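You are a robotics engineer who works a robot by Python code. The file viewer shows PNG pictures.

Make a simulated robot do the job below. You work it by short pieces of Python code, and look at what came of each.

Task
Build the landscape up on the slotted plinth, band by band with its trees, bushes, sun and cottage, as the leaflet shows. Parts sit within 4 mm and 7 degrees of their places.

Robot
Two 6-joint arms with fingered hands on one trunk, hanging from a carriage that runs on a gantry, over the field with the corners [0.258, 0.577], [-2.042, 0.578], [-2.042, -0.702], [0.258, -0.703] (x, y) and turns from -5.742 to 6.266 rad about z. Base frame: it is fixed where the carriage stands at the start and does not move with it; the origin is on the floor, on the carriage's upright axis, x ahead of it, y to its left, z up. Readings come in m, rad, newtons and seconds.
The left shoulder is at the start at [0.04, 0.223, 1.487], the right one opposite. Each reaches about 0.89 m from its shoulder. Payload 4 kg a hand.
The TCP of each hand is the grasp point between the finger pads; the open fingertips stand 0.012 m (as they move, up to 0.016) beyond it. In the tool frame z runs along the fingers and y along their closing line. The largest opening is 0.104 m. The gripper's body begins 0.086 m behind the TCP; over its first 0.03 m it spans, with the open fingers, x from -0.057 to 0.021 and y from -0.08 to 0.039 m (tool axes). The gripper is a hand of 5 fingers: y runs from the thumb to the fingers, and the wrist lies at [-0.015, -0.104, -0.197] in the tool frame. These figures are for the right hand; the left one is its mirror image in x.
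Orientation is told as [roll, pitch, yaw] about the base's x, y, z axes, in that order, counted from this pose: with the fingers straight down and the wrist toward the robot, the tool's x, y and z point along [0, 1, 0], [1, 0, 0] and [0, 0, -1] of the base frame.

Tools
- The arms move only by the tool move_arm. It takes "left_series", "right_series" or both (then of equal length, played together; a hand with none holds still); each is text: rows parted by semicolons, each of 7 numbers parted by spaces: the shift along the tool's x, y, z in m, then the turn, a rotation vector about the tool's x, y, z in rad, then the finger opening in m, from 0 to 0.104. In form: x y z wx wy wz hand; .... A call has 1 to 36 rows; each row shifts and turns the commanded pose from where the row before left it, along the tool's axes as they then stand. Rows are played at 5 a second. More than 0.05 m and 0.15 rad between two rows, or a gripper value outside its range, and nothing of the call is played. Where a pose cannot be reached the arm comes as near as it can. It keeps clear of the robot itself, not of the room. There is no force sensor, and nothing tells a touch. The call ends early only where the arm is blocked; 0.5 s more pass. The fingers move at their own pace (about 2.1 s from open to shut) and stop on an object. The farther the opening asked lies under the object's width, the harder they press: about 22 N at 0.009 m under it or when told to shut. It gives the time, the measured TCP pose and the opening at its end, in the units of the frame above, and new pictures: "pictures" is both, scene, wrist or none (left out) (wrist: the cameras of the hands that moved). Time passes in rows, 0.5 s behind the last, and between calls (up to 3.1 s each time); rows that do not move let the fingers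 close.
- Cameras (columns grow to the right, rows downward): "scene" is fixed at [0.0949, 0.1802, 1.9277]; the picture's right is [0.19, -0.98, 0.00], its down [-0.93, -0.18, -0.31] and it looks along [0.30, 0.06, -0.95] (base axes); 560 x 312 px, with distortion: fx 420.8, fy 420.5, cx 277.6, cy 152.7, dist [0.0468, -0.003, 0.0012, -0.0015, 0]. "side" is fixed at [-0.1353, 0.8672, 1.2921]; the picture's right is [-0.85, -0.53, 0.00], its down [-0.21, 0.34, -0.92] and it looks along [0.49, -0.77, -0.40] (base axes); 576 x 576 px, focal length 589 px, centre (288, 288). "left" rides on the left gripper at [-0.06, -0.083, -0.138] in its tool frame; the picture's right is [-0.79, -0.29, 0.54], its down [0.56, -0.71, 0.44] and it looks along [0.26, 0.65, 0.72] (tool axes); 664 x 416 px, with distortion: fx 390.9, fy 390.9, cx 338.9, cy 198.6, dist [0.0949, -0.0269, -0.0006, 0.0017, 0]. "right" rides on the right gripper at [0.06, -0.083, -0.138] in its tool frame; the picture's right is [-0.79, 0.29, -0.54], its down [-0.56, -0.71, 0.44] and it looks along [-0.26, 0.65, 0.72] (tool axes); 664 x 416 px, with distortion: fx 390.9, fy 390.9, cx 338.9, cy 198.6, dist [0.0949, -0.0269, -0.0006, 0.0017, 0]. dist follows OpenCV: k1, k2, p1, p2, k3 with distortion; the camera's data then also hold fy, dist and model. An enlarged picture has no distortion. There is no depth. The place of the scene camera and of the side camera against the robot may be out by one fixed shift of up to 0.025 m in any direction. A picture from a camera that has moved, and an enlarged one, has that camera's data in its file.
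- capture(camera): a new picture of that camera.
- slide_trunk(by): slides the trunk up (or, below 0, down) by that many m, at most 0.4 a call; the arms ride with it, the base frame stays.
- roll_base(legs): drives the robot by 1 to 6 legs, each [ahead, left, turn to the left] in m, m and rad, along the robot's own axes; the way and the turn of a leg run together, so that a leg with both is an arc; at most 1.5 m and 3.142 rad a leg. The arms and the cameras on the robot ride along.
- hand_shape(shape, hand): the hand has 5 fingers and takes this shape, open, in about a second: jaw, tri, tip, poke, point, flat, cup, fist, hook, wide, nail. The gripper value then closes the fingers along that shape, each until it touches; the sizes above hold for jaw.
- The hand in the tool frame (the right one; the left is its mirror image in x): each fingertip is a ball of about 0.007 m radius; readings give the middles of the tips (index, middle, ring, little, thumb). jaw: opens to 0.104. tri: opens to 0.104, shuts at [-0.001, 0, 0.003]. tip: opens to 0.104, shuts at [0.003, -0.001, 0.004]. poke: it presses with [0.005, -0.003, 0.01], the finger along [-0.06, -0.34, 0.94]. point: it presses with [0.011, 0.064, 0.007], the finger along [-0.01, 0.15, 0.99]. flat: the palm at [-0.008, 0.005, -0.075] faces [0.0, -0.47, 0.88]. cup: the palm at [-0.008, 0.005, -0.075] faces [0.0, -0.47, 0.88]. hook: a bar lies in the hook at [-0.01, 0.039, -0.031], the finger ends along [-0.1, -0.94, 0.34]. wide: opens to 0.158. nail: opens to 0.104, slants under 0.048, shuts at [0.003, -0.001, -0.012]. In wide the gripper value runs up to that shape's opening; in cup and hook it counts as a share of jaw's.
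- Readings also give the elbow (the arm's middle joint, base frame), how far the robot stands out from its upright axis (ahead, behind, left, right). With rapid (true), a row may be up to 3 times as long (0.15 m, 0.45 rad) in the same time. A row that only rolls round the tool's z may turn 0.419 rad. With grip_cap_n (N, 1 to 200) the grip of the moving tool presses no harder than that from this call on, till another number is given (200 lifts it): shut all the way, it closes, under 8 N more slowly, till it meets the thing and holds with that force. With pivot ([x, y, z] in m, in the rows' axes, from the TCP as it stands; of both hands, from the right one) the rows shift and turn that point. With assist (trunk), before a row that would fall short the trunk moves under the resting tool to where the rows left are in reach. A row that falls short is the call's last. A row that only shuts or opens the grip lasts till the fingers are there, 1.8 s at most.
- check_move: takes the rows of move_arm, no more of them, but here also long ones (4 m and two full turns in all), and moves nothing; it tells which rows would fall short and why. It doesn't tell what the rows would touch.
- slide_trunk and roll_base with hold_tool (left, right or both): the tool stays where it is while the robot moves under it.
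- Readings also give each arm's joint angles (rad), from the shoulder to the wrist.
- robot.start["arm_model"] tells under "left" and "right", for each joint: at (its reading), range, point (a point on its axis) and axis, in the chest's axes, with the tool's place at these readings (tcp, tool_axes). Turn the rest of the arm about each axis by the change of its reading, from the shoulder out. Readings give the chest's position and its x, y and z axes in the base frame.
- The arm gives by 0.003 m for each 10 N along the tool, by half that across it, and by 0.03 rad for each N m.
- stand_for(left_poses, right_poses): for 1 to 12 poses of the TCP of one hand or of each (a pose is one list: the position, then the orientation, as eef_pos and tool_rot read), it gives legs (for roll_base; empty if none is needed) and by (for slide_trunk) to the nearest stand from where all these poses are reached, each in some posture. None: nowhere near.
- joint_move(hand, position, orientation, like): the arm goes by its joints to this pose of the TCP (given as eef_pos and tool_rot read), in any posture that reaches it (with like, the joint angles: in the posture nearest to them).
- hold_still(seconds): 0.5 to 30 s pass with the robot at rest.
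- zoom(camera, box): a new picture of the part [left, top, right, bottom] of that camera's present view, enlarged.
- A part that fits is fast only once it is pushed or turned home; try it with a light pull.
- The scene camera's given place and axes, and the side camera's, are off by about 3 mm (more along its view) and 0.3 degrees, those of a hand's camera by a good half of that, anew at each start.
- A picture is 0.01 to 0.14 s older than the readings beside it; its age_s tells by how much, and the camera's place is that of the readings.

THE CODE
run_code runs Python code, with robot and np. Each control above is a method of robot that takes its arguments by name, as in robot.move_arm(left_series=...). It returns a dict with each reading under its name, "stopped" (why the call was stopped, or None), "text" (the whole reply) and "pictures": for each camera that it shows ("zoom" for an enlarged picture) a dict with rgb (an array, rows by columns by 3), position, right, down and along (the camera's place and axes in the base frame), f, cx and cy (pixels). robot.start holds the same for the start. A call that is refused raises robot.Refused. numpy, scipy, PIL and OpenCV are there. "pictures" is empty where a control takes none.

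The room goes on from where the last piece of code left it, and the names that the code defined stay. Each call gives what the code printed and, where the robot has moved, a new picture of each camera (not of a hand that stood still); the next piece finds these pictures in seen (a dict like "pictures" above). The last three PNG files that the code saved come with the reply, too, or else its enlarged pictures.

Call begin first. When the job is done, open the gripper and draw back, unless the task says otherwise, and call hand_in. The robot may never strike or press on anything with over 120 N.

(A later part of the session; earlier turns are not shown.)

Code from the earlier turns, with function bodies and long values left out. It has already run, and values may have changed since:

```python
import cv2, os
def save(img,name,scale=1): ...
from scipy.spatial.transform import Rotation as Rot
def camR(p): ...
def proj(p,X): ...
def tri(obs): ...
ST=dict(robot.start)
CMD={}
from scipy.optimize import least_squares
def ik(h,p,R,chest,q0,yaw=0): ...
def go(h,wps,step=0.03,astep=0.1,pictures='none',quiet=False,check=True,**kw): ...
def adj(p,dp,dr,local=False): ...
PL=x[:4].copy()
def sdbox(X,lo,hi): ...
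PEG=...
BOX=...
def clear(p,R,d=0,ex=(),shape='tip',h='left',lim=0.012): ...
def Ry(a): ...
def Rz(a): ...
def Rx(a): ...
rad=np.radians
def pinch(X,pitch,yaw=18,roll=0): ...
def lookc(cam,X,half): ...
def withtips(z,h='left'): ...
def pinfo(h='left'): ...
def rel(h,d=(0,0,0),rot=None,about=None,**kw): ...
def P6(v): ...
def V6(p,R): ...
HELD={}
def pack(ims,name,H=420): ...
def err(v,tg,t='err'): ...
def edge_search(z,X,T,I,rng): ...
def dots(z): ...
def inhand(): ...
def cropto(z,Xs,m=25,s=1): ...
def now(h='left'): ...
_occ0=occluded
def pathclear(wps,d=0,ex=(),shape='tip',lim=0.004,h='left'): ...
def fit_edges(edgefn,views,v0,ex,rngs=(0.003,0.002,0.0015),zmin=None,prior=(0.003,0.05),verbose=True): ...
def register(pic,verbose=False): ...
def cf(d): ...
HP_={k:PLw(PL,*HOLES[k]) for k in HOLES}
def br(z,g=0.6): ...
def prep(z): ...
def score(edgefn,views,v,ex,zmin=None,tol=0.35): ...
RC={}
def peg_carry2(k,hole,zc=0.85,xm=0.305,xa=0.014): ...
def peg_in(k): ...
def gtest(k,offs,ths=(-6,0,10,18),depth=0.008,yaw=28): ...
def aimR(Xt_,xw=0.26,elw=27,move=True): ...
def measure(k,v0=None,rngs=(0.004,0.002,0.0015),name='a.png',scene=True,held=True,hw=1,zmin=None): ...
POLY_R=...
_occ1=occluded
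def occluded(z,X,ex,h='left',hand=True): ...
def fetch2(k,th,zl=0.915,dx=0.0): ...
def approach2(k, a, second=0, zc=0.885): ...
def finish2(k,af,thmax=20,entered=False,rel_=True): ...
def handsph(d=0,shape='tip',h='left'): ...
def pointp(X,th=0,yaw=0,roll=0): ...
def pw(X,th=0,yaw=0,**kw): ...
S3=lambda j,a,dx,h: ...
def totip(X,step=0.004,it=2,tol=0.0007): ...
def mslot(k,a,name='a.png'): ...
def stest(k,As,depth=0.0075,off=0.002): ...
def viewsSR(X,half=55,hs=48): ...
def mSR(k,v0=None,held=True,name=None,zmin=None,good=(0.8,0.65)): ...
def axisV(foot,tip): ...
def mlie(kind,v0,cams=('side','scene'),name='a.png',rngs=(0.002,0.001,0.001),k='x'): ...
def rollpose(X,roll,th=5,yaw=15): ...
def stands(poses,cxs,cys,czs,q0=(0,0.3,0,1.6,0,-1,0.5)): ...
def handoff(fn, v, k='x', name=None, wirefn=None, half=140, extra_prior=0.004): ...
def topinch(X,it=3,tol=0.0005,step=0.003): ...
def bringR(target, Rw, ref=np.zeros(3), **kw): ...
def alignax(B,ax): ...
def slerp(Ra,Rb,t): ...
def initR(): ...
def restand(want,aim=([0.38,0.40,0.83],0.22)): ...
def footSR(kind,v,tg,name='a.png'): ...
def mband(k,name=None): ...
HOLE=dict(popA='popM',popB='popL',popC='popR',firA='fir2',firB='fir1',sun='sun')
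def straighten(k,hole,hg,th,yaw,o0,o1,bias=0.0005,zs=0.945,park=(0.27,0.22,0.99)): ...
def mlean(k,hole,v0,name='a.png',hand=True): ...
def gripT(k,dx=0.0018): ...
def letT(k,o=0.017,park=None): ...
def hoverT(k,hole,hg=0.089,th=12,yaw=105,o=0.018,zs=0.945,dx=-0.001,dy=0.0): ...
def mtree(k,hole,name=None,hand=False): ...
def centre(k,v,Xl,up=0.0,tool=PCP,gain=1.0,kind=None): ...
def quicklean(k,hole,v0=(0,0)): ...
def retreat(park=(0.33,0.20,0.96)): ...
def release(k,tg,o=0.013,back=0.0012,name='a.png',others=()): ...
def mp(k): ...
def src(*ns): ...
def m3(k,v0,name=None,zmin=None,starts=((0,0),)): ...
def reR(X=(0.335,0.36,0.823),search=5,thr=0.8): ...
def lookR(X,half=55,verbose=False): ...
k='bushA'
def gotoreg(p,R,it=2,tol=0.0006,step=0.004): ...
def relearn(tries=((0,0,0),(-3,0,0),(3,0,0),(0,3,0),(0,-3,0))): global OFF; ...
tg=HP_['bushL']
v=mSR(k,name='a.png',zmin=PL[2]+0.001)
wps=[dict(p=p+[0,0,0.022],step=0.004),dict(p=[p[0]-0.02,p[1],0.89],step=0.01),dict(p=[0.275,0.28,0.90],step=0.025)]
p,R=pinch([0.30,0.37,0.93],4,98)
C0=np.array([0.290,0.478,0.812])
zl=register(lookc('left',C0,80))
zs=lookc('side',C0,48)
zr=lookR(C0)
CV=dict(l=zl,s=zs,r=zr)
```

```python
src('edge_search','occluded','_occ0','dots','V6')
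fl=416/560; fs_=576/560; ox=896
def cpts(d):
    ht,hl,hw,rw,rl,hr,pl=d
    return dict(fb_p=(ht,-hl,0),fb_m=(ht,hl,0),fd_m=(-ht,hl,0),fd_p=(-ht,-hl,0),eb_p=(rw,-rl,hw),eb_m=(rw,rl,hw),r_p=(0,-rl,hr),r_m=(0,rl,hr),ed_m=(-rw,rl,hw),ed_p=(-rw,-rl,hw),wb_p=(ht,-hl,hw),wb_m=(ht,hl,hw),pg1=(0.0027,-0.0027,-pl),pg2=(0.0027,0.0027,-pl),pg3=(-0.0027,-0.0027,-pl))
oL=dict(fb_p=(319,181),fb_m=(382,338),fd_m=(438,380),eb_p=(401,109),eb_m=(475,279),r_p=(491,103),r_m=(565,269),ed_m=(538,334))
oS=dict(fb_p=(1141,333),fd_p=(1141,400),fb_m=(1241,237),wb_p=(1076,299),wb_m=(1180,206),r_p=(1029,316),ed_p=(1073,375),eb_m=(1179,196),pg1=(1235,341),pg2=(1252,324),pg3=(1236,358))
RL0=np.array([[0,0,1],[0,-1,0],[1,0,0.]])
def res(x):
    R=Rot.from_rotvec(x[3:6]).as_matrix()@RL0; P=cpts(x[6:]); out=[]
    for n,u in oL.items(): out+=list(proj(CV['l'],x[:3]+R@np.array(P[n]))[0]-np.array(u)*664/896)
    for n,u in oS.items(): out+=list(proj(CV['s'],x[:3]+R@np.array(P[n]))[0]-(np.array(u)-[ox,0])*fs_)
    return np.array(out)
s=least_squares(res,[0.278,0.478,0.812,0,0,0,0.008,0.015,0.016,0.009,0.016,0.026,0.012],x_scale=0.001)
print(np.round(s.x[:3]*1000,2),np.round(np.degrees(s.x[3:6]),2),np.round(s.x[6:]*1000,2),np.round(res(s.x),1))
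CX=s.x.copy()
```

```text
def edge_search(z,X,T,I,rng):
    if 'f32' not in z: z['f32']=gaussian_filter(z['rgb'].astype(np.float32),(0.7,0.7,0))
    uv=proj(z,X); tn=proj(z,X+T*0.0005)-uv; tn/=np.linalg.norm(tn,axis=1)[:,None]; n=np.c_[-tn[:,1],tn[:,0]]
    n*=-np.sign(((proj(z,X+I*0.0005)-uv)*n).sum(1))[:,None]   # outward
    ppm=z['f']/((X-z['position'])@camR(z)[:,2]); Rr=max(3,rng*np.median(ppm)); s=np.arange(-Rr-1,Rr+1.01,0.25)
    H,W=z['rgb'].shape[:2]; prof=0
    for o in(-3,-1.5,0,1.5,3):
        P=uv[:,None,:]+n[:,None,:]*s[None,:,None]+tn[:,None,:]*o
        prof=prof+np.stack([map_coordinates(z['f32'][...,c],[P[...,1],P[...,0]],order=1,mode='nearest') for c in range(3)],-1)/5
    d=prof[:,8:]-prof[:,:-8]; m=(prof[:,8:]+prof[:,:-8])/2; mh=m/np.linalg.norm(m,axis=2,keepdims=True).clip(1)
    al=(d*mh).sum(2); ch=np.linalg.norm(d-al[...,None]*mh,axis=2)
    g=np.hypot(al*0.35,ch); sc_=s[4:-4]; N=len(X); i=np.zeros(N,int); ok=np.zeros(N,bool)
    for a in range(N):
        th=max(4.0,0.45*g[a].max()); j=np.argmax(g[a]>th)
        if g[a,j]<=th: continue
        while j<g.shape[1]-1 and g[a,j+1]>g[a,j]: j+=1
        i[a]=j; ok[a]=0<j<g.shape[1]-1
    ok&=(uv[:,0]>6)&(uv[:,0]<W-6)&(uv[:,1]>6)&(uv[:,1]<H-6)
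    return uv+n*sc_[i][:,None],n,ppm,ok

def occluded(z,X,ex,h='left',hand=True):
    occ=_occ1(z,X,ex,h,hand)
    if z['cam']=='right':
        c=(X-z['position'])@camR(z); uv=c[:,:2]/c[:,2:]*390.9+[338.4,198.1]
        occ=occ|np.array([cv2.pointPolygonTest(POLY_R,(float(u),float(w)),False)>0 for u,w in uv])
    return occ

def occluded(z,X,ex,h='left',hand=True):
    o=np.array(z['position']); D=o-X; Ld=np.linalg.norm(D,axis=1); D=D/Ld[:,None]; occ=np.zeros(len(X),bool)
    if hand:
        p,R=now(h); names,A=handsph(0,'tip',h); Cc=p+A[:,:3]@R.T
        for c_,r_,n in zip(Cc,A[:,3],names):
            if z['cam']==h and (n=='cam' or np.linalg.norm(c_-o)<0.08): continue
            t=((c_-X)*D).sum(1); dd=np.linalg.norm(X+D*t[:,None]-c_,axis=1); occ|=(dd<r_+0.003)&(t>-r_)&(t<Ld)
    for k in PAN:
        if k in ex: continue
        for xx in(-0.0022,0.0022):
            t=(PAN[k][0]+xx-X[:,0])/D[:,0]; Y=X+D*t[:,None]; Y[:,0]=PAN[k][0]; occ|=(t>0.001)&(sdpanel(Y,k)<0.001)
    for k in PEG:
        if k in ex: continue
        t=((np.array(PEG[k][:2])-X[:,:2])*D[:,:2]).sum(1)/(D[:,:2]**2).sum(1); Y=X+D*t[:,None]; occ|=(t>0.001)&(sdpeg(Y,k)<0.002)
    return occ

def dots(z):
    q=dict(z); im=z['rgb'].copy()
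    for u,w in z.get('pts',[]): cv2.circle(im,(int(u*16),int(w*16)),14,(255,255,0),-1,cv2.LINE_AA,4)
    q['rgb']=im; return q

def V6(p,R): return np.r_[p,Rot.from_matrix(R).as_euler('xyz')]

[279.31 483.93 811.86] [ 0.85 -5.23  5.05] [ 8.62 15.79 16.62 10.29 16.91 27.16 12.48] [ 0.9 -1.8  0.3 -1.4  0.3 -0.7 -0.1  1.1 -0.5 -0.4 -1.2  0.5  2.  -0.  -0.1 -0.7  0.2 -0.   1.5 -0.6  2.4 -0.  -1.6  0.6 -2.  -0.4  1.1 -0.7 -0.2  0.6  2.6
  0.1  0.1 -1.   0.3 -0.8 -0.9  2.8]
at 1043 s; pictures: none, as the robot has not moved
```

```python
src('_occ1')
CD=list(CX[6:])
def cot_parts(d=None):
    ht,hl,hw,rw,rl,hr,pl=d or CD; a=0.00295
    box=lambda x,y,z0,z1:[((1,0,0),x),((-1,0,0),x),((0,1,0),y),((0,-1,0),y),((0,0,1),z1),((0,0,-1),-z0)]
    n=np.array([hr-hw,0,rw]); n=n/np.linalg.norm(n)
    roof=[((n[0],0,n[2]),n[2]*hr),((-n[0],0,n[2]),n[2]*hr),((0,1,0),rl),((0,-1,0),rl),((0,0,-1),-hw)]
    return [(np.array([f[0] for f in P],float),np.array([f[1] for f in P])) for P in (box(ht,hl,0,hw),roof,box(a,a,-pl,0))]
def cot_sd(Xl,d=None): return np.min([(Xl@N.T-c).max(1) for N,c in cot_parts(d)],0)
def cot_edges(z,v,d=None,creases=True):
    p,R=P6(v); cl=R.T@(np.array(z['position'])-p); parts=cot_parts(d); X=[];T=[];I=[]
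    for pi,(N,c) in enumerate(parts):
        vis=(N@cl-c)/np.linalg.norm(cl)
        for i in range(len(N)):
            for j in range(i+1,len(N)):
                t=np.cross(N[i],N[j])
                if np.linalg.norm(t)<1e-6: continue
                if max(vis[i],vis[j])<0.06: continue
                if pi!=1 and 4 in(i,j): continue
                both=min(vis[i],vis[j])>0
                if both and (min(vis[i],vis[j])<0.2 or pi==2 or not creases):
                    if min(vis[i],vis[j])>0.06: continue
                if both and pi==1 and 4 not in (i,j): continue
                t/=np.linalg.norm(t); x0=np.linalg.solve(np.array([N[i],N[j],t]),[c[i],c[j],0]); lo,hi=-1,1
                for m in range(len(N)):
                    if m in(i,j): continue
                    q=N[m]@t
                    if abs(q)<1e-9: continue
                    s=(c[m]-N[m]@x0)/q
                    if q>0: hi=min(hi,s)
                    else: lo=max(lo,s)
                mg=0.0018 if hi-lo>0.008 else 0.002
                if hi-lo<2*mg: continue
                f,g=(i,j) if vis[i]>vis[j] else (j,i); inn=np.cross(N[f],t); inn*=-np.sign(inn@N[g])
                bev=-(N[i]+N[j])*(0.0 if pi==1 else 0.00018 if pi==0 else 0.0003)
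                for s in np.linspace(lo+mg,hi-mg,max(2,int((hi-lo)/0.003))): X.append(x0+s*t+bev); T.append(t); I.append(inn)
    X,T,I=map(np.array,(X,T,I)); D=cl-X; D/=np.linalg.norm(D,axis=1)[:,None]; ok=np.ones(len(X),bool)
    for s in np.arange(0.003,0.04,0.0015): ok&=cot_sd(X+D*s,d)>(0.0004 if s>0.006 else -0.0002)
    return X[ok],T[ok],I[ok]
def occluded(z,X,ex,h='left',hand=True):
    o=np.array(z['position']); D=o-X; Ld=np.linalg.norm(D,axis=1); D=D/Ld[:,None]; occ=_occ0(z,X,ex,h,False)
    if hand:
        T=np.array(ST[h+'_fingertips']); d=max(0,(abs(T[0][1]-T[4][1])*1000-18.3)/2) if ST['left_shape']=='tip' else 0
        p,R=now(h); names,A=handsph(d,'tip',h); Cc=p+A[:,:3]@R.T
        for c_,r_,n in zip(Cc,A[:,3],names):
            if z['cam']==h and (n=='cam' or np.linalg.norm(c_-o)<0.08): continue
            t=((c_-X)*D).sum(1); dd=np.linalg.norm(X+D*t[:,None]-c_,axis=1); occ|=(dd<r_+0.0025)&(t>-r_)&(t<Ld)
    if 'cot' in ex:
        for s in np.arange(0.002,0.06,0.002):
            for b in('strip','plinth','rack'): occ|=sdbox(X+D*s,*BOX[b])<-0.0003
    if z['cam']=='right':
        c=(X-z['position'])@camR(z); uv=c[:,:2]/c[:,2:]*390.9+[338.4,198.1]
        occ=occ|np.array([cv2.pointPolygonTest(POLY_R,(float(u),float(w)),False)>0 for u,w in uv])
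    return occ
def cotwire(z,v):
    q=dots(z); p,R=P6(v); X,_,_=cot_edges(z,v)
    for u,w in proj(z,p+X@R.T):
        if abs(u)<5000 and abs(w)<5000: cv2.circle(q['rgb'],(int(u*16),int(w*16)),12,(0,120,255),-1,cv2.LINE_AA,4)
    return q
# fits use a rotation relative to a reference orientation, to avoid gimbal lock
def cfit(V,p,R,rngs=(0.002,0.0012,0.001),prior=(0.005,0.08),zmin=None):
    def fn(z,w):
        p_,Q=P6(w); X,T,I=cot_edges(z,V6(p_,Q@R)); return X@R.T,T@R.T,I@R.T
    w=fit_edges(fn,V,np.r_[p,0,0,0],['cot'],rngs,zmin=zmin,prior=prior,verbose=False); g,t=score(fn,V,w,['cot'],zmin)
    p_,Q=P6(w); return p_,Q@R,g,t
import warnings; warnings.filterwarnings('ignore')
Rc=Rot.from_rotvec(CX[3:6]).as_matrix()@RL0; pc=CX[:3].copy()
V=[prep(CV['s']),prep(CV['l']),prep(CV['r'])]; V[2]['w']=0.3
pc,Rc,g,t=cfit(V,pc,Rc); print(pc*1000,np.degrees(Rot.from_matrix(Rc@RL0.T).as_rotvec()),g,t)
def cshow(V,p,R,name,H=400,m=40):
    cs=np.array([[x,y,z] for x in(-.01,.01) for y in(-.017,.017) for z in(-.012,.026)])
    pack([cropto(cotwire(br(z_,0.75),V6(p,R)),p+cs@R.T,m,2) for z_ in V],name,H)
cshow(V,pc,Rc,'a.png',440,10)
for o in(0.030,0.042):
    go('left',[dict(o=o,n=3)],quiet=True); print(o,np.array(ST['left_fingertips'])[[0,4]]*1000)
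```

```text
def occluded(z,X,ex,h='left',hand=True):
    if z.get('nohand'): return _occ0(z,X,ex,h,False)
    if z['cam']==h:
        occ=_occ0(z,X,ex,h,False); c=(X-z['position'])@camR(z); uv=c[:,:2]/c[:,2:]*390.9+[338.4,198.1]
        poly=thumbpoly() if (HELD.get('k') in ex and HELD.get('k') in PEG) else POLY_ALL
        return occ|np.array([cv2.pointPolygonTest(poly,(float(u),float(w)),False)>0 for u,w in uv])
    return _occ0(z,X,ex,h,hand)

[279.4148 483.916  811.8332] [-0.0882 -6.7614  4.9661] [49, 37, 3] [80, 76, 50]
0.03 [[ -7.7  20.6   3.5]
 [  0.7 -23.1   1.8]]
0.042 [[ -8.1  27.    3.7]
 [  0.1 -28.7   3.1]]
at 1045 s; pictures: scene, left, side, a.png
```

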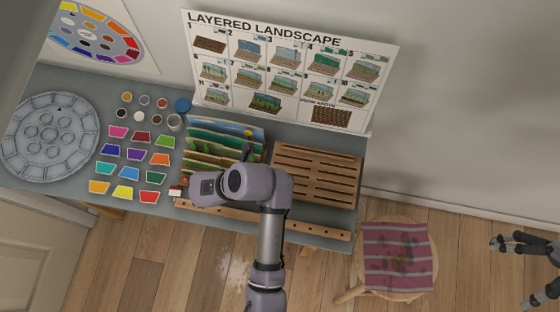

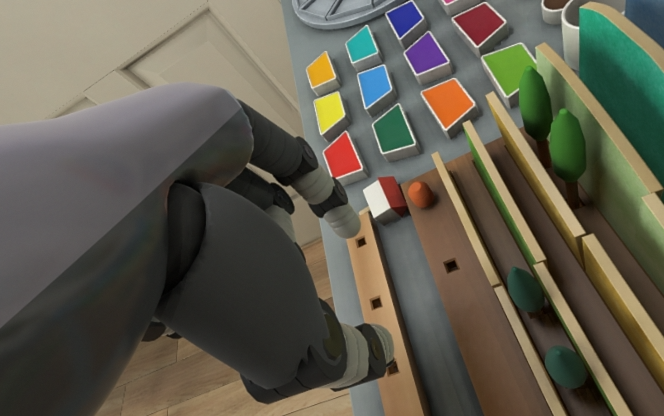

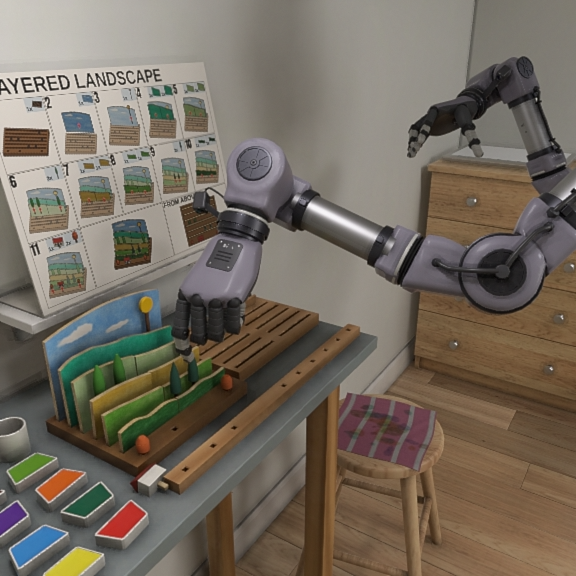

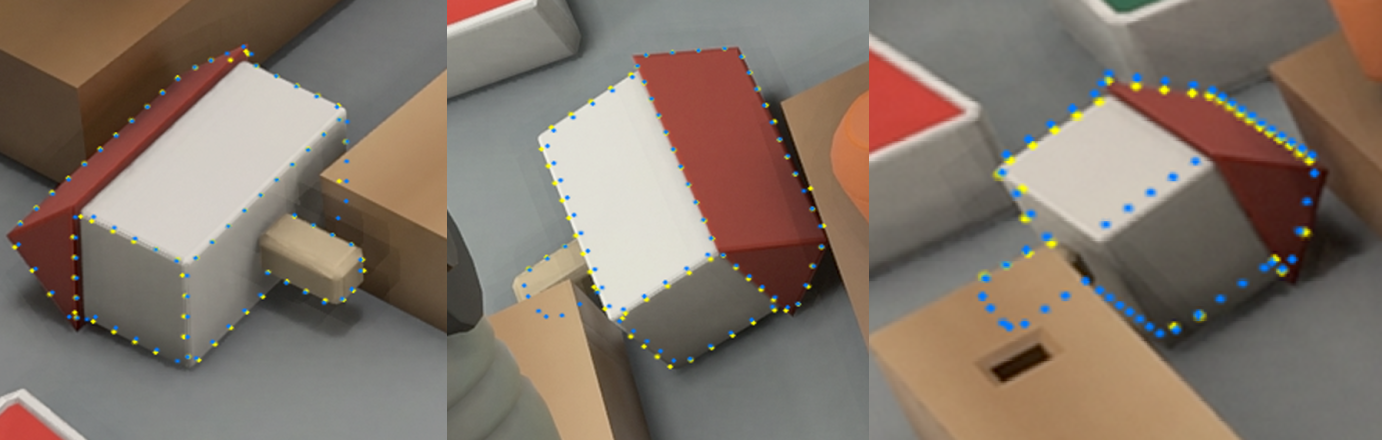

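```python
_occC=occluded
def occluded(z,X,ex,h='left',hand=True):
    if 'cot' in ex: return _occC(z,X,ex,h,hand)
    occ=_occ1(z,X,ex,h,hand)
    if z['cam']=='right':
        c=(X-z['position'])@camR(z); uv=c[:,:2]/c[:,2:]*390.9+[338.4,198.1]
        occ=occ|np.array([cv2.pointPolygonTest(POLY_R,(float(u),float(w)),False)>0 for u,w in uv])
    return occ
BOX['strip']=((0.2535,0.006,0.8),(0.277,0.476,0.8186))
# move the hand off the scene camera's sight line, keeping the cottage in the hand camera's view
p,R=pinch([0.30,0.30,0.92],4,98); go('left',[dict(p=p,R=R)],quiet=True)
zc=lookc('scene',[0.29,0.47,0.815],47); zs2=lookc('side',[0.28,0.47,0.815],64)
def ortho2(z,x0,x1,y0,y1,zz,ppm=6):
    xs=np.arange(x1,x0,-0.001/ppm); ys=np.arange(y1,y0,-0.001/ppm); Xg=np.stack(np.meshgrid(xs,ys,indexing='ij'),-1).reshape(-1,2); uv=proj(z,np.c_[Xg,np.full(len(Xg),zz)]).astype(np.float32).reshape(len(xs),len(ys),2)
    im=cv2.remap(br(z,0.8)['rgb'],uv[...,0],uv[...,1],cv2.INTER_LINEAR)
    for x in np.arange(np.ceil(x0*100),x1*100): 
        r=int((x1-x/100)*1000*ppm); cv2.line(im,(0,r),(12,r),(0,255,255),1); cv2.putText(im,'%d'%(x*10),(14,r+4),0,0.4,(0,255,255),1)
    for y in np.arange(np.ceil(y0*100),y1*100):
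        c=int((y1-y/100)*1000*ppm); cv2.line(im,(c,0),(c,12),(0,255,255),1); cv2.putText(im,'%d'%(y*10),(c-12,24),0,0.4,(0,255,255),1)
    return im
save(np.hstack([ortho2(zc,0.23,0.34,0.425,0.545,0.8186),ortho2(zs2,0.23,0.34,0.425,0.545,0.8186)]),'a.png')
V=[prep(CV['s']),prep(CV['l']),prep(zc)]
def dimfit(V,pc,Rc,d0):
    d=np.array(d0); x=np.r_[pc,0,0,0,d]
    for rng in (0.0012,0.0008,0.0008):
        R=Rot.from_rotvec(x[3:6]).as_matrix()@Rc; data=[]
        for z in V:
            Xl,T,I=cot_edges(z,V6(x[:3],R),list(x[6:])); X=x[:3]+Xl@R.T; keep=~_occC(z,X,['cot'],'left',False)
            tgt,n,ppm,ok=edge_search(z,X[keep],T[keep]@R.T,I[keep]@R.T,rng); Xl=Xl[keep][ok]
            ht,hl,hw,rw,rl,hr,pl=x[6:]; J=np.zeros((len(Xl),3,7))
            for a,q in enumerate(Xl):
                if q[2]>hw-1e-6:
                    f=(q[2]-hw)/(hr-hw); J[a,0,3]=q[0]/rw; J[a,1,4]=q[1]/rl; J[a,2,2]=1-f; J[a,2,5]=f
                elif q[2]>-1e-6: J[a,0,0]=q[0]/ht; J[a,1,1]=q[1]/hl; J[a,2,2]=q[2]/hw
                else: J[a,2,6]=q[2]/pl
            data.append((Xl,J,x[6:].copy(),tgt[ok],n[ok],ppm[ok]))
        def e(w):
            R=Rot.from_rotvec(w[3:6]).as_matrix()@Rc
            return np.concatenate([((proj(z,w[:3]+(D[0]+D[1]@(w[6:]-D[2]))@R.T)-D[3])*D[4]).sum(1)/D[5]*1000 for z,D in zip(V,data)])
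        x=least_squares(lambda w:np.r_[(w[6:]-d)/0.004,np.sign(e(w))*0.25*np.sqrt(np.log1p((e(w)/0.25)**2))],x,x_scale=0.001).x
    print(np.round(x[:3]*1000,2),np.round(np.degrees(x[3:6]),2),np.round(x[6:]*1000,2),np.mean(abs(e(x))<0.3),np.median(abs(e(x))))
    return x[:3],Rot.from_rotvec(x[3:6]).as_matrix()@Rc,list(x[6:])
pc,Rc,CD2=dimfit(V,pc,Rc,CD); CD=CD2
pc,Rc,g,t=cfit(V,pc,Rc,rngs=(0.001,)); print(g,t,np.degrees(Rot.from_matrix(Rc@RL0.T).as_rotvec())); cshow(V,pc,Rc,'b.png',440,10)
```

```text
[278.96 483.82 811.93] [ 0.22  0.92 -0.24] [ 8.7  16.31 16.96 10.34 17.08 27.96 12.36] 0.6737967914438503 0.16372846683692818
[61, 54, 29] [78, 75, 50] [ 0.1268 -5.8578  4.6979]
at 1046 s; pictures: scene, left, side, a.png, b.png
```

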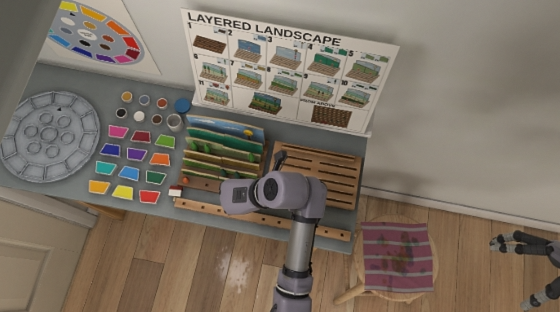

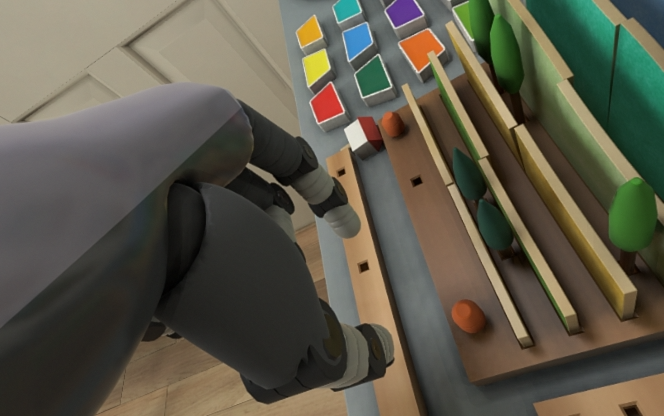

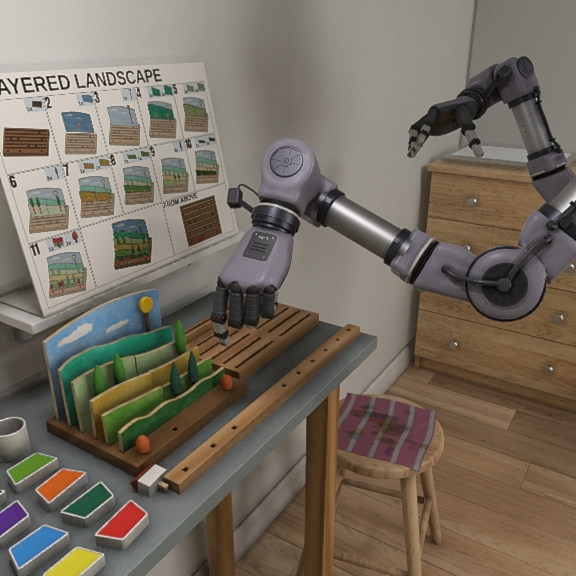

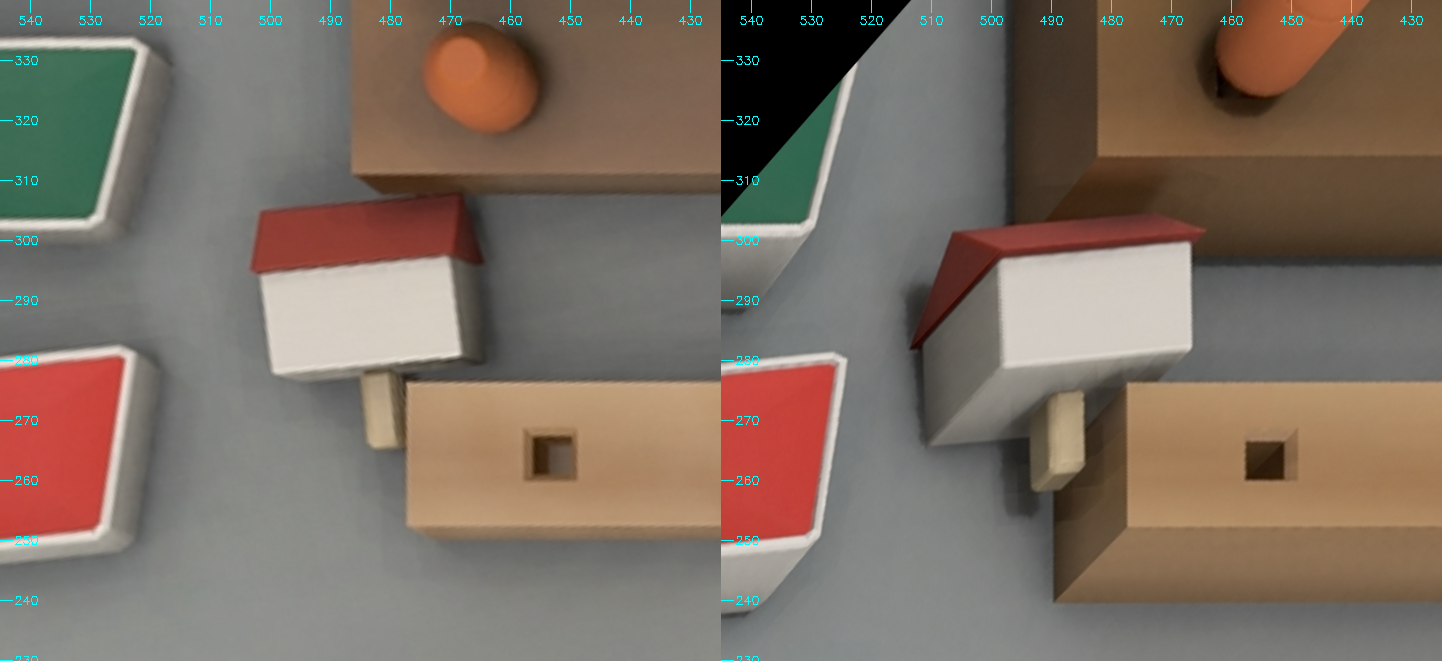

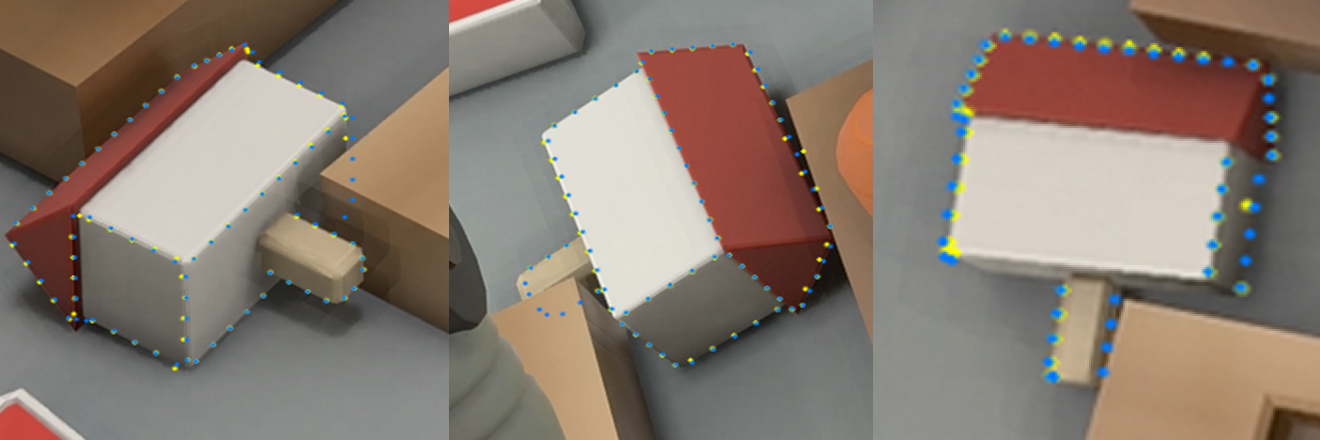

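```python
BOX['strip']=((0.2523,0.006,0.8),(0.2763,0.4773,0.8186)); BOX.pop('cottage',None); BOX.pop('pans',None)
BOX['panR']=((0.245,0.5235,0.8),(0.283,0.58,0.8195)); BOX['panG']=((0.30,0.522,0.8),(0.44,0.75,0.8195)); BOX['plinth']=((0.31,0.266,0.8),(0.48,0.4863,0.8228))
LT=np.array([-8,44,1.5]); LT=LT/np.linalg.norm(LT); PCC=np.array([-0.0036,-0.0011,0.003])
ez=np.array([0,0,1.])-LT*LT[2]; ez/=np.linalg.norm(ez); GT=np.c_[np.cross(LT,ez),LT,ez]
def gpose(pc,Rc,sg,al,Xl=(0.001,0,0.009)):
    B,Y,U=Rc.T; l=sg*Y; a=-(np.cos(rad(al))*U+np.sin(rad(al))*B); R=np.c_[np.cross(l,a),l,a]@GT.T
    return pc+Rc@np.array(Xl)-R@PCC,R
def lying(x,y,psi,z0=0.8228):
    # pinch point over (x,y), roof pointing to azimuth psi
    R=Rz(rad(psi))@Ry(rad(-5.6))@RL0; p=np.array([x,y,z0+0.0087]); p[:2]-=(R@[0,0,0.009])[:2]; return p,R
def cotclear(p,R,d,pc,Rc):
    names,A=handsph(d); X=p+A[:,:3]@R.T; s=cot_sd((X-pc)@Rc)-A[:,3]; i=s.argmin(); return round(s[i]*1000,1),names[i]
XG=(0.0022,0,0.0085)
p1,R1=gpose(pc,Rc,-1,88,XG); print('P1',np.round(p1,4),cf(clear(p1,R1,18.2,lim=0.01)),cotclear(p1,R1,18.2,pc,Rc))
PO={'P1':(p1,R1)}
for psi in(25,35,45):
    pl_,Rl_=lying(0.365,0.10,psi)
    a=gpose(pl_,Rl_,-1,88,XG); print('L1',psi,cf(clear(*a,18.2,lim=0.02))); PO['L1',psi]=a
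    for al in(55,50):
        b=gpose(pl_,Rl_,1,al,XG); print('  P2',al,cf(clear(*b,18.2,lim=0.02)),cotclear(*b,18.2,pl_,Rl_)); PO['P2',psi,al]=b
Rs=Rz(rad(-90)); ps=np.array([0.2643,0.362,0.819])
for al in(55,50,0):
    c=gpose(ps,Rs,1,al,XG); print('I1',al,cf(clear(*c,18.2,lim=0.02)),cotclear(*c,18.2,ps,Rs)); PO['I1',al]=c
pf=HP_['cot']+[0,0,0.0004]
for al in(0,-5,-10):
    c=gpose(pf,np.eye(3),1,al,(0,0,0.0105)); print('I2',al,cf(clear(*c,18.2,lim=0.015)),cotclear(*c,18.2,pf,np.eye(3))); PO['I2',al]=c
ch=ST['chest position']
for n in PO:
    best=None
    for q0 in([0.3,0.4,0,1.4,0,-1.3,1.4],[0.3,0.4,0,1.4,0,-1.3,-0.8],[0.3,0.4,0,1.4,-0.8,-1.3,0.3]):
        q,e,m,sv=ik('left',*PO[n],ch,q0)
        if best is None or e<best[1]-1e-5: best=(q,e)
    print(n,np.round(best[0],2),round(best[1],4))
```

```text
P1 [0.2832 0.4845 0.8177] {'strip': (6.8, 'thumb'), 'table': (3.7, 'thumb'), 'panR': (-1.1, 'index')} (np.float64(2.0), 'thumb')
L1 25 {'rack': (3.4, 'thumb')}
  P2 55 {'rack': (3.8, 'index')} (np.float64(2.4), 'thumb')
  P2 50 {'rack': (3.6, 'index')} (np.float64(2.4), 'thumb')
L1 35 {'ledge': (18.7, 'cam'), 'rack': (3.4, 'thumb'), 'leaflet': (16.2, 'cam')}
  P2 55 {'rack': (3.8, 'index')} (np.float64(2.4), 'thumb')
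  P2 50 {'rack': (3.6, 'index')} (np.float64(2.4), 'thumb')
L1 45 {'ledge': (16.0, 'cam'), 'rack': (3.4, 'thumb'), 'leaflet': (13.1, 'cam')}
  P2 55 {'rack': (3.8, 'index')} (np.float64(2.4), 'thumb')
  P2 50 {'rack': (3.6, 'index')} (np.float64(2.4), 'thumb')
I1 55 {'plinth': (9.2, 'index'), 'strip': (8.9, 'thumb'), 'table': (15.5, 'thumb')} (np.float64(2.4), 'thumb')
I1 50 {'plinth': (9.5, 'index'), 'strip': (8.9, 'thumb'), 'table': (15.5, 'thumb')} (np.float64(2.4), 'thumb')
I1 0 {'plinth': (9.8, 'index'), 'strip': (9.2, 'thumb'), 'table': (16.1, 'thumb')} (np.float64(2.0), 'thumb')
I2 0 {'L5': (8.8, 'thumb'), 'R5': (8.6, 'thumb'), 'bushA': (5.6, 'index'), 'firB': (12.6, 'thumb'), 'plinth': (2.5, 'thumb')} (np.float64(2.0), 'thumb')
I2 -5 {'L5': (10.0, 'thumb'), 'R5': (9.5, 'thumb'), 'bushA': (5.7, 'index'), 'plinth': (2.6, 'thumb')} (np.float64(2.0), 'thumb')
I2 -10 {'L5': (10.8, 'thumb'), 'R5': (10.4, 'thumb'), 'bushA': (5.8, 'index'), 'plinth': (2.7, 'thumb')} (np.float64(2.0), 'thumb')
P1 [ 0.68  0.56  0.    0.58 -0.25 -1.22  1.58] 0.0
('L1', 25) [ 0.75 -0.1   0.    0.77 -0.64 -1.89  2.2 ] 0.0
('P2', 25, 55) [ 1.03  0.31  0.    0.34  0.87 -1.62 -1.11] 0.0073
('P2', 25, 50) [ 1.03  0.31  0.    0.34  0.88 -1.64 -1.06] 0.0186
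('L1', 35) [ 0.84 -0.08  0.    0.62 -0.55 -1.92  2.39] 0.0
('P2', 35, 55) [ 0.85  0.35  0.    0.68  0.98 -1.62 -0.85] 0.0
('P2', 35, 50) [ 1.01  0.34  0.    0.35  0.94 -1.58 -0.95] 0.0052
('L1', 45) [ 0.95 -0.07  0.    0.42 -0.44 -1.91  2.59] 0.0
('P2', 45, 55) [ 0.68  0.38  0.    0.96  1.04 -1.56 -0.61] 0.0
('P2', 45, 50) [ 0.77  0.38  0.    0.77  1.06 -1.58 -0.65] 0.0
('I1', 55) [-0.06  0.45  0.    1.44 -0.77 -0.78  0.41] 0.0
('I1', 50) [-0.06  0.48  0.    1.49 -0.62 -0.8   0.36] 0.0
('I1', 0) [-0.08  0.92  0.    1.55  0.78 -0.81  0.23] 0.0
('I2', 0) [ 0.66  0.44  0.    0.77 -0.34 -1.42  1.53] 0.0
('I2', -5) [ 0.58  0.46  0.    0.9  -0.28 -1.4   1.57] 0.0
('I2', -10) [ 0.5   0.48  0.    1.01 -0.23 -1.38  1.63] 0.0
at 1046 s; pictures: none, as the robot has not moved
```

```python
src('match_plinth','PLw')
for XG_,al,d in(((0.0035,0,0.0095),88,17.3),((0.0035,0,0.0095),82,17.3),((0.0035,0,0.0105),80,17.3),((0.003,0,0.0105),78,17.3)):
    p1,R1=gpose(pc,Rc,-1,al,XG_); print('P1',XG_,al,cf(clear(p1,R1,d,lim=0.012)),cotclear(p1,R1,d,pc,Rc))
stands([PO['P1'],PO['L1',35],PO['P2',35,55],PO['I1',55],PO['I1',0],PO['I2',-5]],[-0.16,-0.12],[-0.26,-0.22],[1.27,1.31])
```

```text
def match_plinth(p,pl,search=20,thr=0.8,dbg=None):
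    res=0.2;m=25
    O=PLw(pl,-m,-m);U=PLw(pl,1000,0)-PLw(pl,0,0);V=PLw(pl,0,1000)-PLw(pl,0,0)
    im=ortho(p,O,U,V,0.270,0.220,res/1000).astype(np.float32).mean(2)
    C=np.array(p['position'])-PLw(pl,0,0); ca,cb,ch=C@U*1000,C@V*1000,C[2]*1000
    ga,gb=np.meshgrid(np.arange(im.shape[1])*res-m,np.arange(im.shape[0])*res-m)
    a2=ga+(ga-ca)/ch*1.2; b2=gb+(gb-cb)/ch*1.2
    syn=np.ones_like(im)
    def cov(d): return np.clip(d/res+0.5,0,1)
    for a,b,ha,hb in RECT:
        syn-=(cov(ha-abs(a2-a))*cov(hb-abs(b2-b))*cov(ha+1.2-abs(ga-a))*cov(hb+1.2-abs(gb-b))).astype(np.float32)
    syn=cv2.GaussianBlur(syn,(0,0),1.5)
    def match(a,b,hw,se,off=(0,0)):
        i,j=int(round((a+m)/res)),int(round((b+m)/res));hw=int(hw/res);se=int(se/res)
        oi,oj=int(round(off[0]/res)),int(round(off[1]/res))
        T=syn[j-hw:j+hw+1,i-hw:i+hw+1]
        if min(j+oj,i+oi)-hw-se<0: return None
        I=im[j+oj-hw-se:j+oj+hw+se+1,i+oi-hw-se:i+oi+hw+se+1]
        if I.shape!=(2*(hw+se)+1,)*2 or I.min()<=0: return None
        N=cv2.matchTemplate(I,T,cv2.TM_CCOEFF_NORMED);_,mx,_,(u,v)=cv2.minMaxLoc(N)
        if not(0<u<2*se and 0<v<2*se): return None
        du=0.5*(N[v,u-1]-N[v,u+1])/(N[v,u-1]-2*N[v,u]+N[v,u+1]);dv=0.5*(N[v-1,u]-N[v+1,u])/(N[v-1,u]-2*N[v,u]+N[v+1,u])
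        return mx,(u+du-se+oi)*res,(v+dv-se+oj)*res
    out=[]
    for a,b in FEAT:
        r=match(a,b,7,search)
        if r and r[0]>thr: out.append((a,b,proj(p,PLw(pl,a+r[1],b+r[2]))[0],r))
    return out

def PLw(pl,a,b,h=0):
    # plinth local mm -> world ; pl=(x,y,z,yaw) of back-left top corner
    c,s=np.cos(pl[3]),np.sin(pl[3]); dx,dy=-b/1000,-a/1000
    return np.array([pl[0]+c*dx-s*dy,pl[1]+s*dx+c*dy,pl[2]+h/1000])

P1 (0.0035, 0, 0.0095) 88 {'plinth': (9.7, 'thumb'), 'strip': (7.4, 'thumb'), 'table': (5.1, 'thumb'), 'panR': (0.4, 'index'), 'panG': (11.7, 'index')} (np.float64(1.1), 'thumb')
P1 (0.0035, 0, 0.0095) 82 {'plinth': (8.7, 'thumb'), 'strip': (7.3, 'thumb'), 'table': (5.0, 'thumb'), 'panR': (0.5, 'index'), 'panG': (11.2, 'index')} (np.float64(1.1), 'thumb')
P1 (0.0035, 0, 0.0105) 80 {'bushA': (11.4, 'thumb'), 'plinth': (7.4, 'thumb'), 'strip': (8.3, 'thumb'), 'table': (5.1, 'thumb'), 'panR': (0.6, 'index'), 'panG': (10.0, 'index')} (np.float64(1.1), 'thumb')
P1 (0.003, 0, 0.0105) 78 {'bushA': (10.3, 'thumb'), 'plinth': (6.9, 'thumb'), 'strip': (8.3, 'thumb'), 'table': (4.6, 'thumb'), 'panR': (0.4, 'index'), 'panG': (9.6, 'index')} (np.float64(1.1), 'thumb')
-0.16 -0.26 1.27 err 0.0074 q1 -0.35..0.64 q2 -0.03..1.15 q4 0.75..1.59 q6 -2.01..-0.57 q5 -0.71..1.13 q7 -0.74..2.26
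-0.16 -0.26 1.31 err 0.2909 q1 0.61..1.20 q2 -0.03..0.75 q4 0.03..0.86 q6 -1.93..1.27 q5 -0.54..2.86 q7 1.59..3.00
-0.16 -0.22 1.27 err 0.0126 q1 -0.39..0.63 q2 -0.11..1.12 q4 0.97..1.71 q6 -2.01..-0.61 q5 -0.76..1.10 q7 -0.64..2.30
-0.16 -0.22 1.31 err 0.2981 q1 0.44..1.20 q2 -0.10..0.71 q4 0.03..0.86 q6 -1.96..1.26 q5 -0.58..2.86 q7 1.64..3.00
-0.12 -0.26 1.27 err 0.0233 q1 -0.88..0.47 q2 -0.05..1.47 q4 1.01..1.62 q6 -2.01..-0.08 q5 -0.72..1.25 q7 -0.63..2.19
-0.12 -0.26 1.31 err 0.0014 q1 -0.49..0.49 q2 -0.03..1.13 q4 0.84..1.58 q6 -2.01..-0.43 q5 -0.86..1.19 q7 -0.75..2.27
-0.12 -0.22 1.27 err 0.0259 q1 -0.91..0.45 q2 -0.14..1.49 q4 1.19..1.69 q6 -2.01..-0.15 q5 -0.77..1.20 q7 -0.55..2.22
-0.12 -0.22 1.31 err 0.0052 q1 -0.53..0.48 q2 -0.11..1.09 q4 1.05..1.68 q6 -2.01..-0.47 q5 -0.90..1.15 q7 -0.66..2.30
at 1046 s; pictures: none, as the robot has not moved
```

```python
def match_hole(z,Xh,search=4,yaw=0):
    res=0.2; half=7+search; g=np.arange(-half,half+1e-6,res); ga,gb=np.meshgrid(g,g)
    X=np.c_[Xh[0]+ga.ravel()/1000,Xh[1]+gb.ravel()/1000,np.full(ga.size,Xh[2])]; uv=proj(z,X).astype(np.float32).reshape(*ga.shape,2)
    H,W=z['rgb'].shape[:2]
    if uv.min()<0 or uv[...,0].max()>W-1 or uv[...,1].max()>H-1: return None
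    im=cv2.remap(z['rgb'].astype(np.float32).mean(2),uv[...,0],uv[...,1],cv2.INTER_LINEAR)
    C=(np.array(z['position'])-Xh)*1000; a2=ga+(ga-C[0])/C[2]*1.2; b2=gb+(gb-C[1])/C[2]*1.2; cov=lambda d:np.clip(d/res+0.5,0,1)
    syn=cv2.GaussianBlur((1-cov(3.2-abs(a2))*cov(3.2-abs(b2))*cov(4.4-abs(ga))*cov(4.4-abs(gb))).astype(np.float32),(0,0),1.5); se=int(round(search/res))
    N=cv2.matchTemplate(im,syn[se:-se,se:-se],cv2.TM_CCOEFF_NORMED); _,mx,_,(u,v)=cv2.minMaxLoc(N)
    if not(0<u<2*se and 0<v<2*se): return None
    du=0.5*(N[v,u-1]-N[v,u+1])/(N[v,u-1]-2*N[v,u]+N[v,u+1]); dv=0.5*(N[v-1,u]-N[v+1,u])/(N[v-1,u]-2*N[v,u]+N[v+1,u])
    Y=np.array(Xh)+[(u+du-se)*res/1000,(v+dv-se)*res/1000,0]; return mx,Y,proj(z,Y)[0]
p,R=pinch([0.36,0.16,0.93],8,60); go('left',[dict(p=p,R=R)],quiet=True)
SH={}
for nm,y in(('c',0.4535),('a',0.402),('b',0.362),('s5',0.238),('s4',0.196)):
    Xh=np.array([0.2643,y,0.8186]); obs=[]
    for c in('side','scene'):
        z=lookc(c,Xh,48); m=match_hole(z,Xh,6); print(nm,c,None if m is None else (round(m[0],2),np.round(m[1]*1000,2)))
        if m and m[0]>0.7: obs.append((z,*m[2]))
    if len(obs)==2: X,r=tri(obs); print('   ',X*1000,np.round(np.array(r)*1000,2)); SH[nm]=X
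for c in('side','scene'):
    z=lookc(c,HP_['cot'],48); m=match_hole(z,HP_['cot'],4); print(c,m[0],(m[1]-HP_['cot'])*1000)
save(br(lookc('right',[0.30,0.39,0.82],66),0.8)['rgb'],'a.png')
```

```text
c side (0.96, array([264.22, 453.35, 818.6 ]))
c scene (0.86, array([264.24, 453.59, 818.6 ]))
    [264.1573 453.5103 818.76  ] [0.07 0.07]
a side (0.96, array([264.34, 401.43, 818.6 ]))
a scene (0.87, array([264.3 , 401.78, 818.6 ]))
    [264.197  401.6929 818.8519] [0.07 0.07]
b side (0.96, array([264.45, 357.52, 818.6 ]))
b scene (0.88, array([264.39, 357.88, 818.6 ]))
    [264.2999 357.8018 818.847 ] [0.06 0.06]
s5 side (0.97, array([264.75, 237.73, 818.6 ]))
s5 scene (0.93, array([264.65, 238.09, 818.6 ]))
    [264.578  238.0595 818.847 ] [0.04 0.04]
s4 side (0.98, array([264.86, 195.81, 818.6 ]))
s4 scene (0.94, array([264.7 , 196.17, 818.6 ]))
    [264.6542 196.1596 818.8516] [0. 0.]
side 0.9473142623901367 [ 0.0822 -0.0633  0.    ]
scene 0.8304278254508972 [0.0733 0.4792 0.    ]
at 1048 s; pictures: scene, left, side, a.png
```

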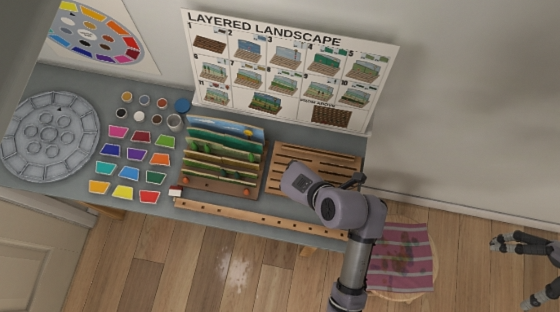

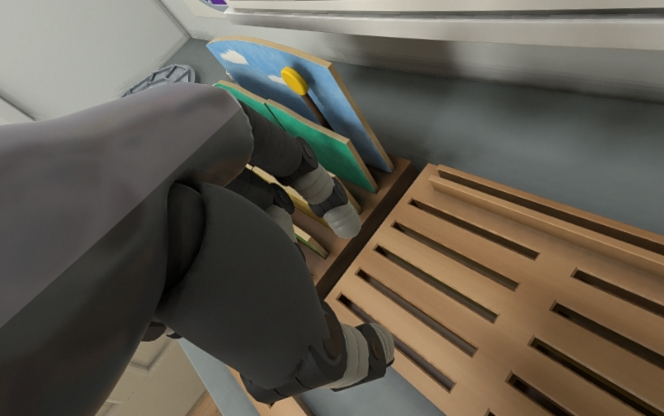

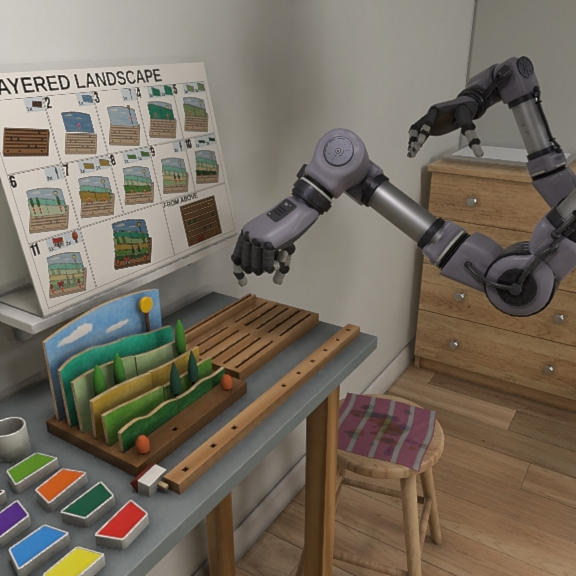

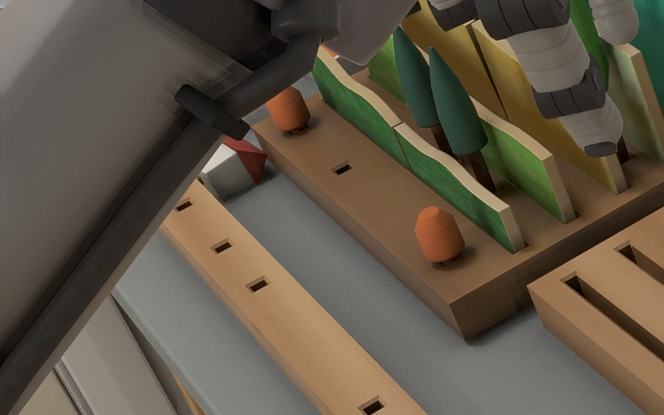

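```python
SH={'c':np.array([0.2642,0.4534,0.8188]),'a':np.array([0.26425,0.4016,0.8188]),'b':np.array([0.26435,0.3577,0.8188]),'s5':np.array([0.26465,0.2379,0.8188]),'s4':np.array([0.26475,0.196,0.8188])}
LM=dict(SH); LM['cot']=HP_['cot']
def regH(z,search=4,thr=0.8,skip=(),pri=(0.002,0.01),about=None):
    o=[]
    for n,X in LM.items():
        if n in skip: continue
        m=match_hole(z,X,search)
        if m and m[0]>thr: o.append((X,m[2],n))
    z=dict(z)
    if not o: z['reg']=0; return z,np.zeros(6)
    X=np.array([a for a,_,_ in o]); uv=np.array([b for _,b,_ in o]); ppm=z['f']/np.linalg.norm(X-z['position'],axis=1)/1000
    mk=(lambda w:adj(z,w[:3],w[3:])) if about is None else (lambda w:adj(z,w[:3]+np.cross(w[3:],z['position']-about),w[3:]))
    e=lambda w:((proj(mk(w),X)-uv)/ppm[:,None]).ravel(); w=np.zeros(6)
    for sg in (3,0.2):
        w=least_squares(lambda w:np.r_[w[:3]/pri[0],w[3:]/pri[1],np.sign(e(w))*np.sqrt(np.log1p((e(w)/sg)**2))*(6 if sg>1 else 1.5)],w,x_scale=0.001).x
    q=mk(w); q['reg']=len(o); q['res']=abs(e(w)).max(); q['used']=[n for _,_,n in o]; return q,w
def lookR(X,half=55,verbose=False):
    z=lookc('right',X,half)
    if RC.get('key')!=ST['time']:
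        zz=lookc('right',[0.29,0.36,0.82],66); zz.update(RC['pose']); z2,w=regH(zz,6,0.8)
        if z2['reg']>=2 and z2['res']<0.5: RC.update(pose={k_:z2[k_] for k_ in('position','right','down','along')},n=z2['reg'],w=w)
        else: RC.update(n=0,w=np.zeros(6))
        if verbose: print('right',z2['reg'],z2.get('used'),z2.get('res'),np.round(w*1000,1))
        RC['key']=ST['time']
    z.update(RC['pose']); z['reg']=RC['n']
    if not RC['n']: z['w']=0.3
    return z
RC['key']=None; lookR(pc,verbose=True)
zc=lookc('scene',[0.39,0.13,0.8228],60); save(ortho2(zc,0.32,0.49,0.0,0.26,0.8228,3),'b.png')
XG=(0.0035,0,0.0095); p1,R1=gpose(pc,Rc,-1,85,XG)
wps=[dict(p=[0.29,0.30,0.92],R=R1,o=0.040),dict(p=[p1[0],p1[1],0.89]),dict(p=p1+[0,0,0.03],step=0.01)]
pathclear(wps,17.5); go('left',wps,quiet=True); relearn(); print(ST['left_joint angles']); pinfo()
zl=register(lookc('left',pc+[0.008,0,0],130)); zs=lookc('side',pc+[0,0.01,0.015],56)
pack([withtips(cotwire(br(zl,0.8),V6(pc,Rc))),br(zs,0.8)],'a.png',480)
```

```text
right 5 ['c', 'a', 'b', 's5', 'cot'] 0.11781392884125663 [ 1.5  1.  -0.1 -0.6  5.1 -0.6]
path clearance {}
   OFF [-2.3  0.2  0.1] 5
[0.698, 0.567, 0.0, 0.646, -0.251, -1.34, 1.518]
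pinch centre [286.2938 485.0382 847.7148] line [-5.112  55.1582  1.1479] len 55.4 yaw 95.3 elev 1.2
at 1053 s; pictures: scene, left, side, b.png, a.png
```

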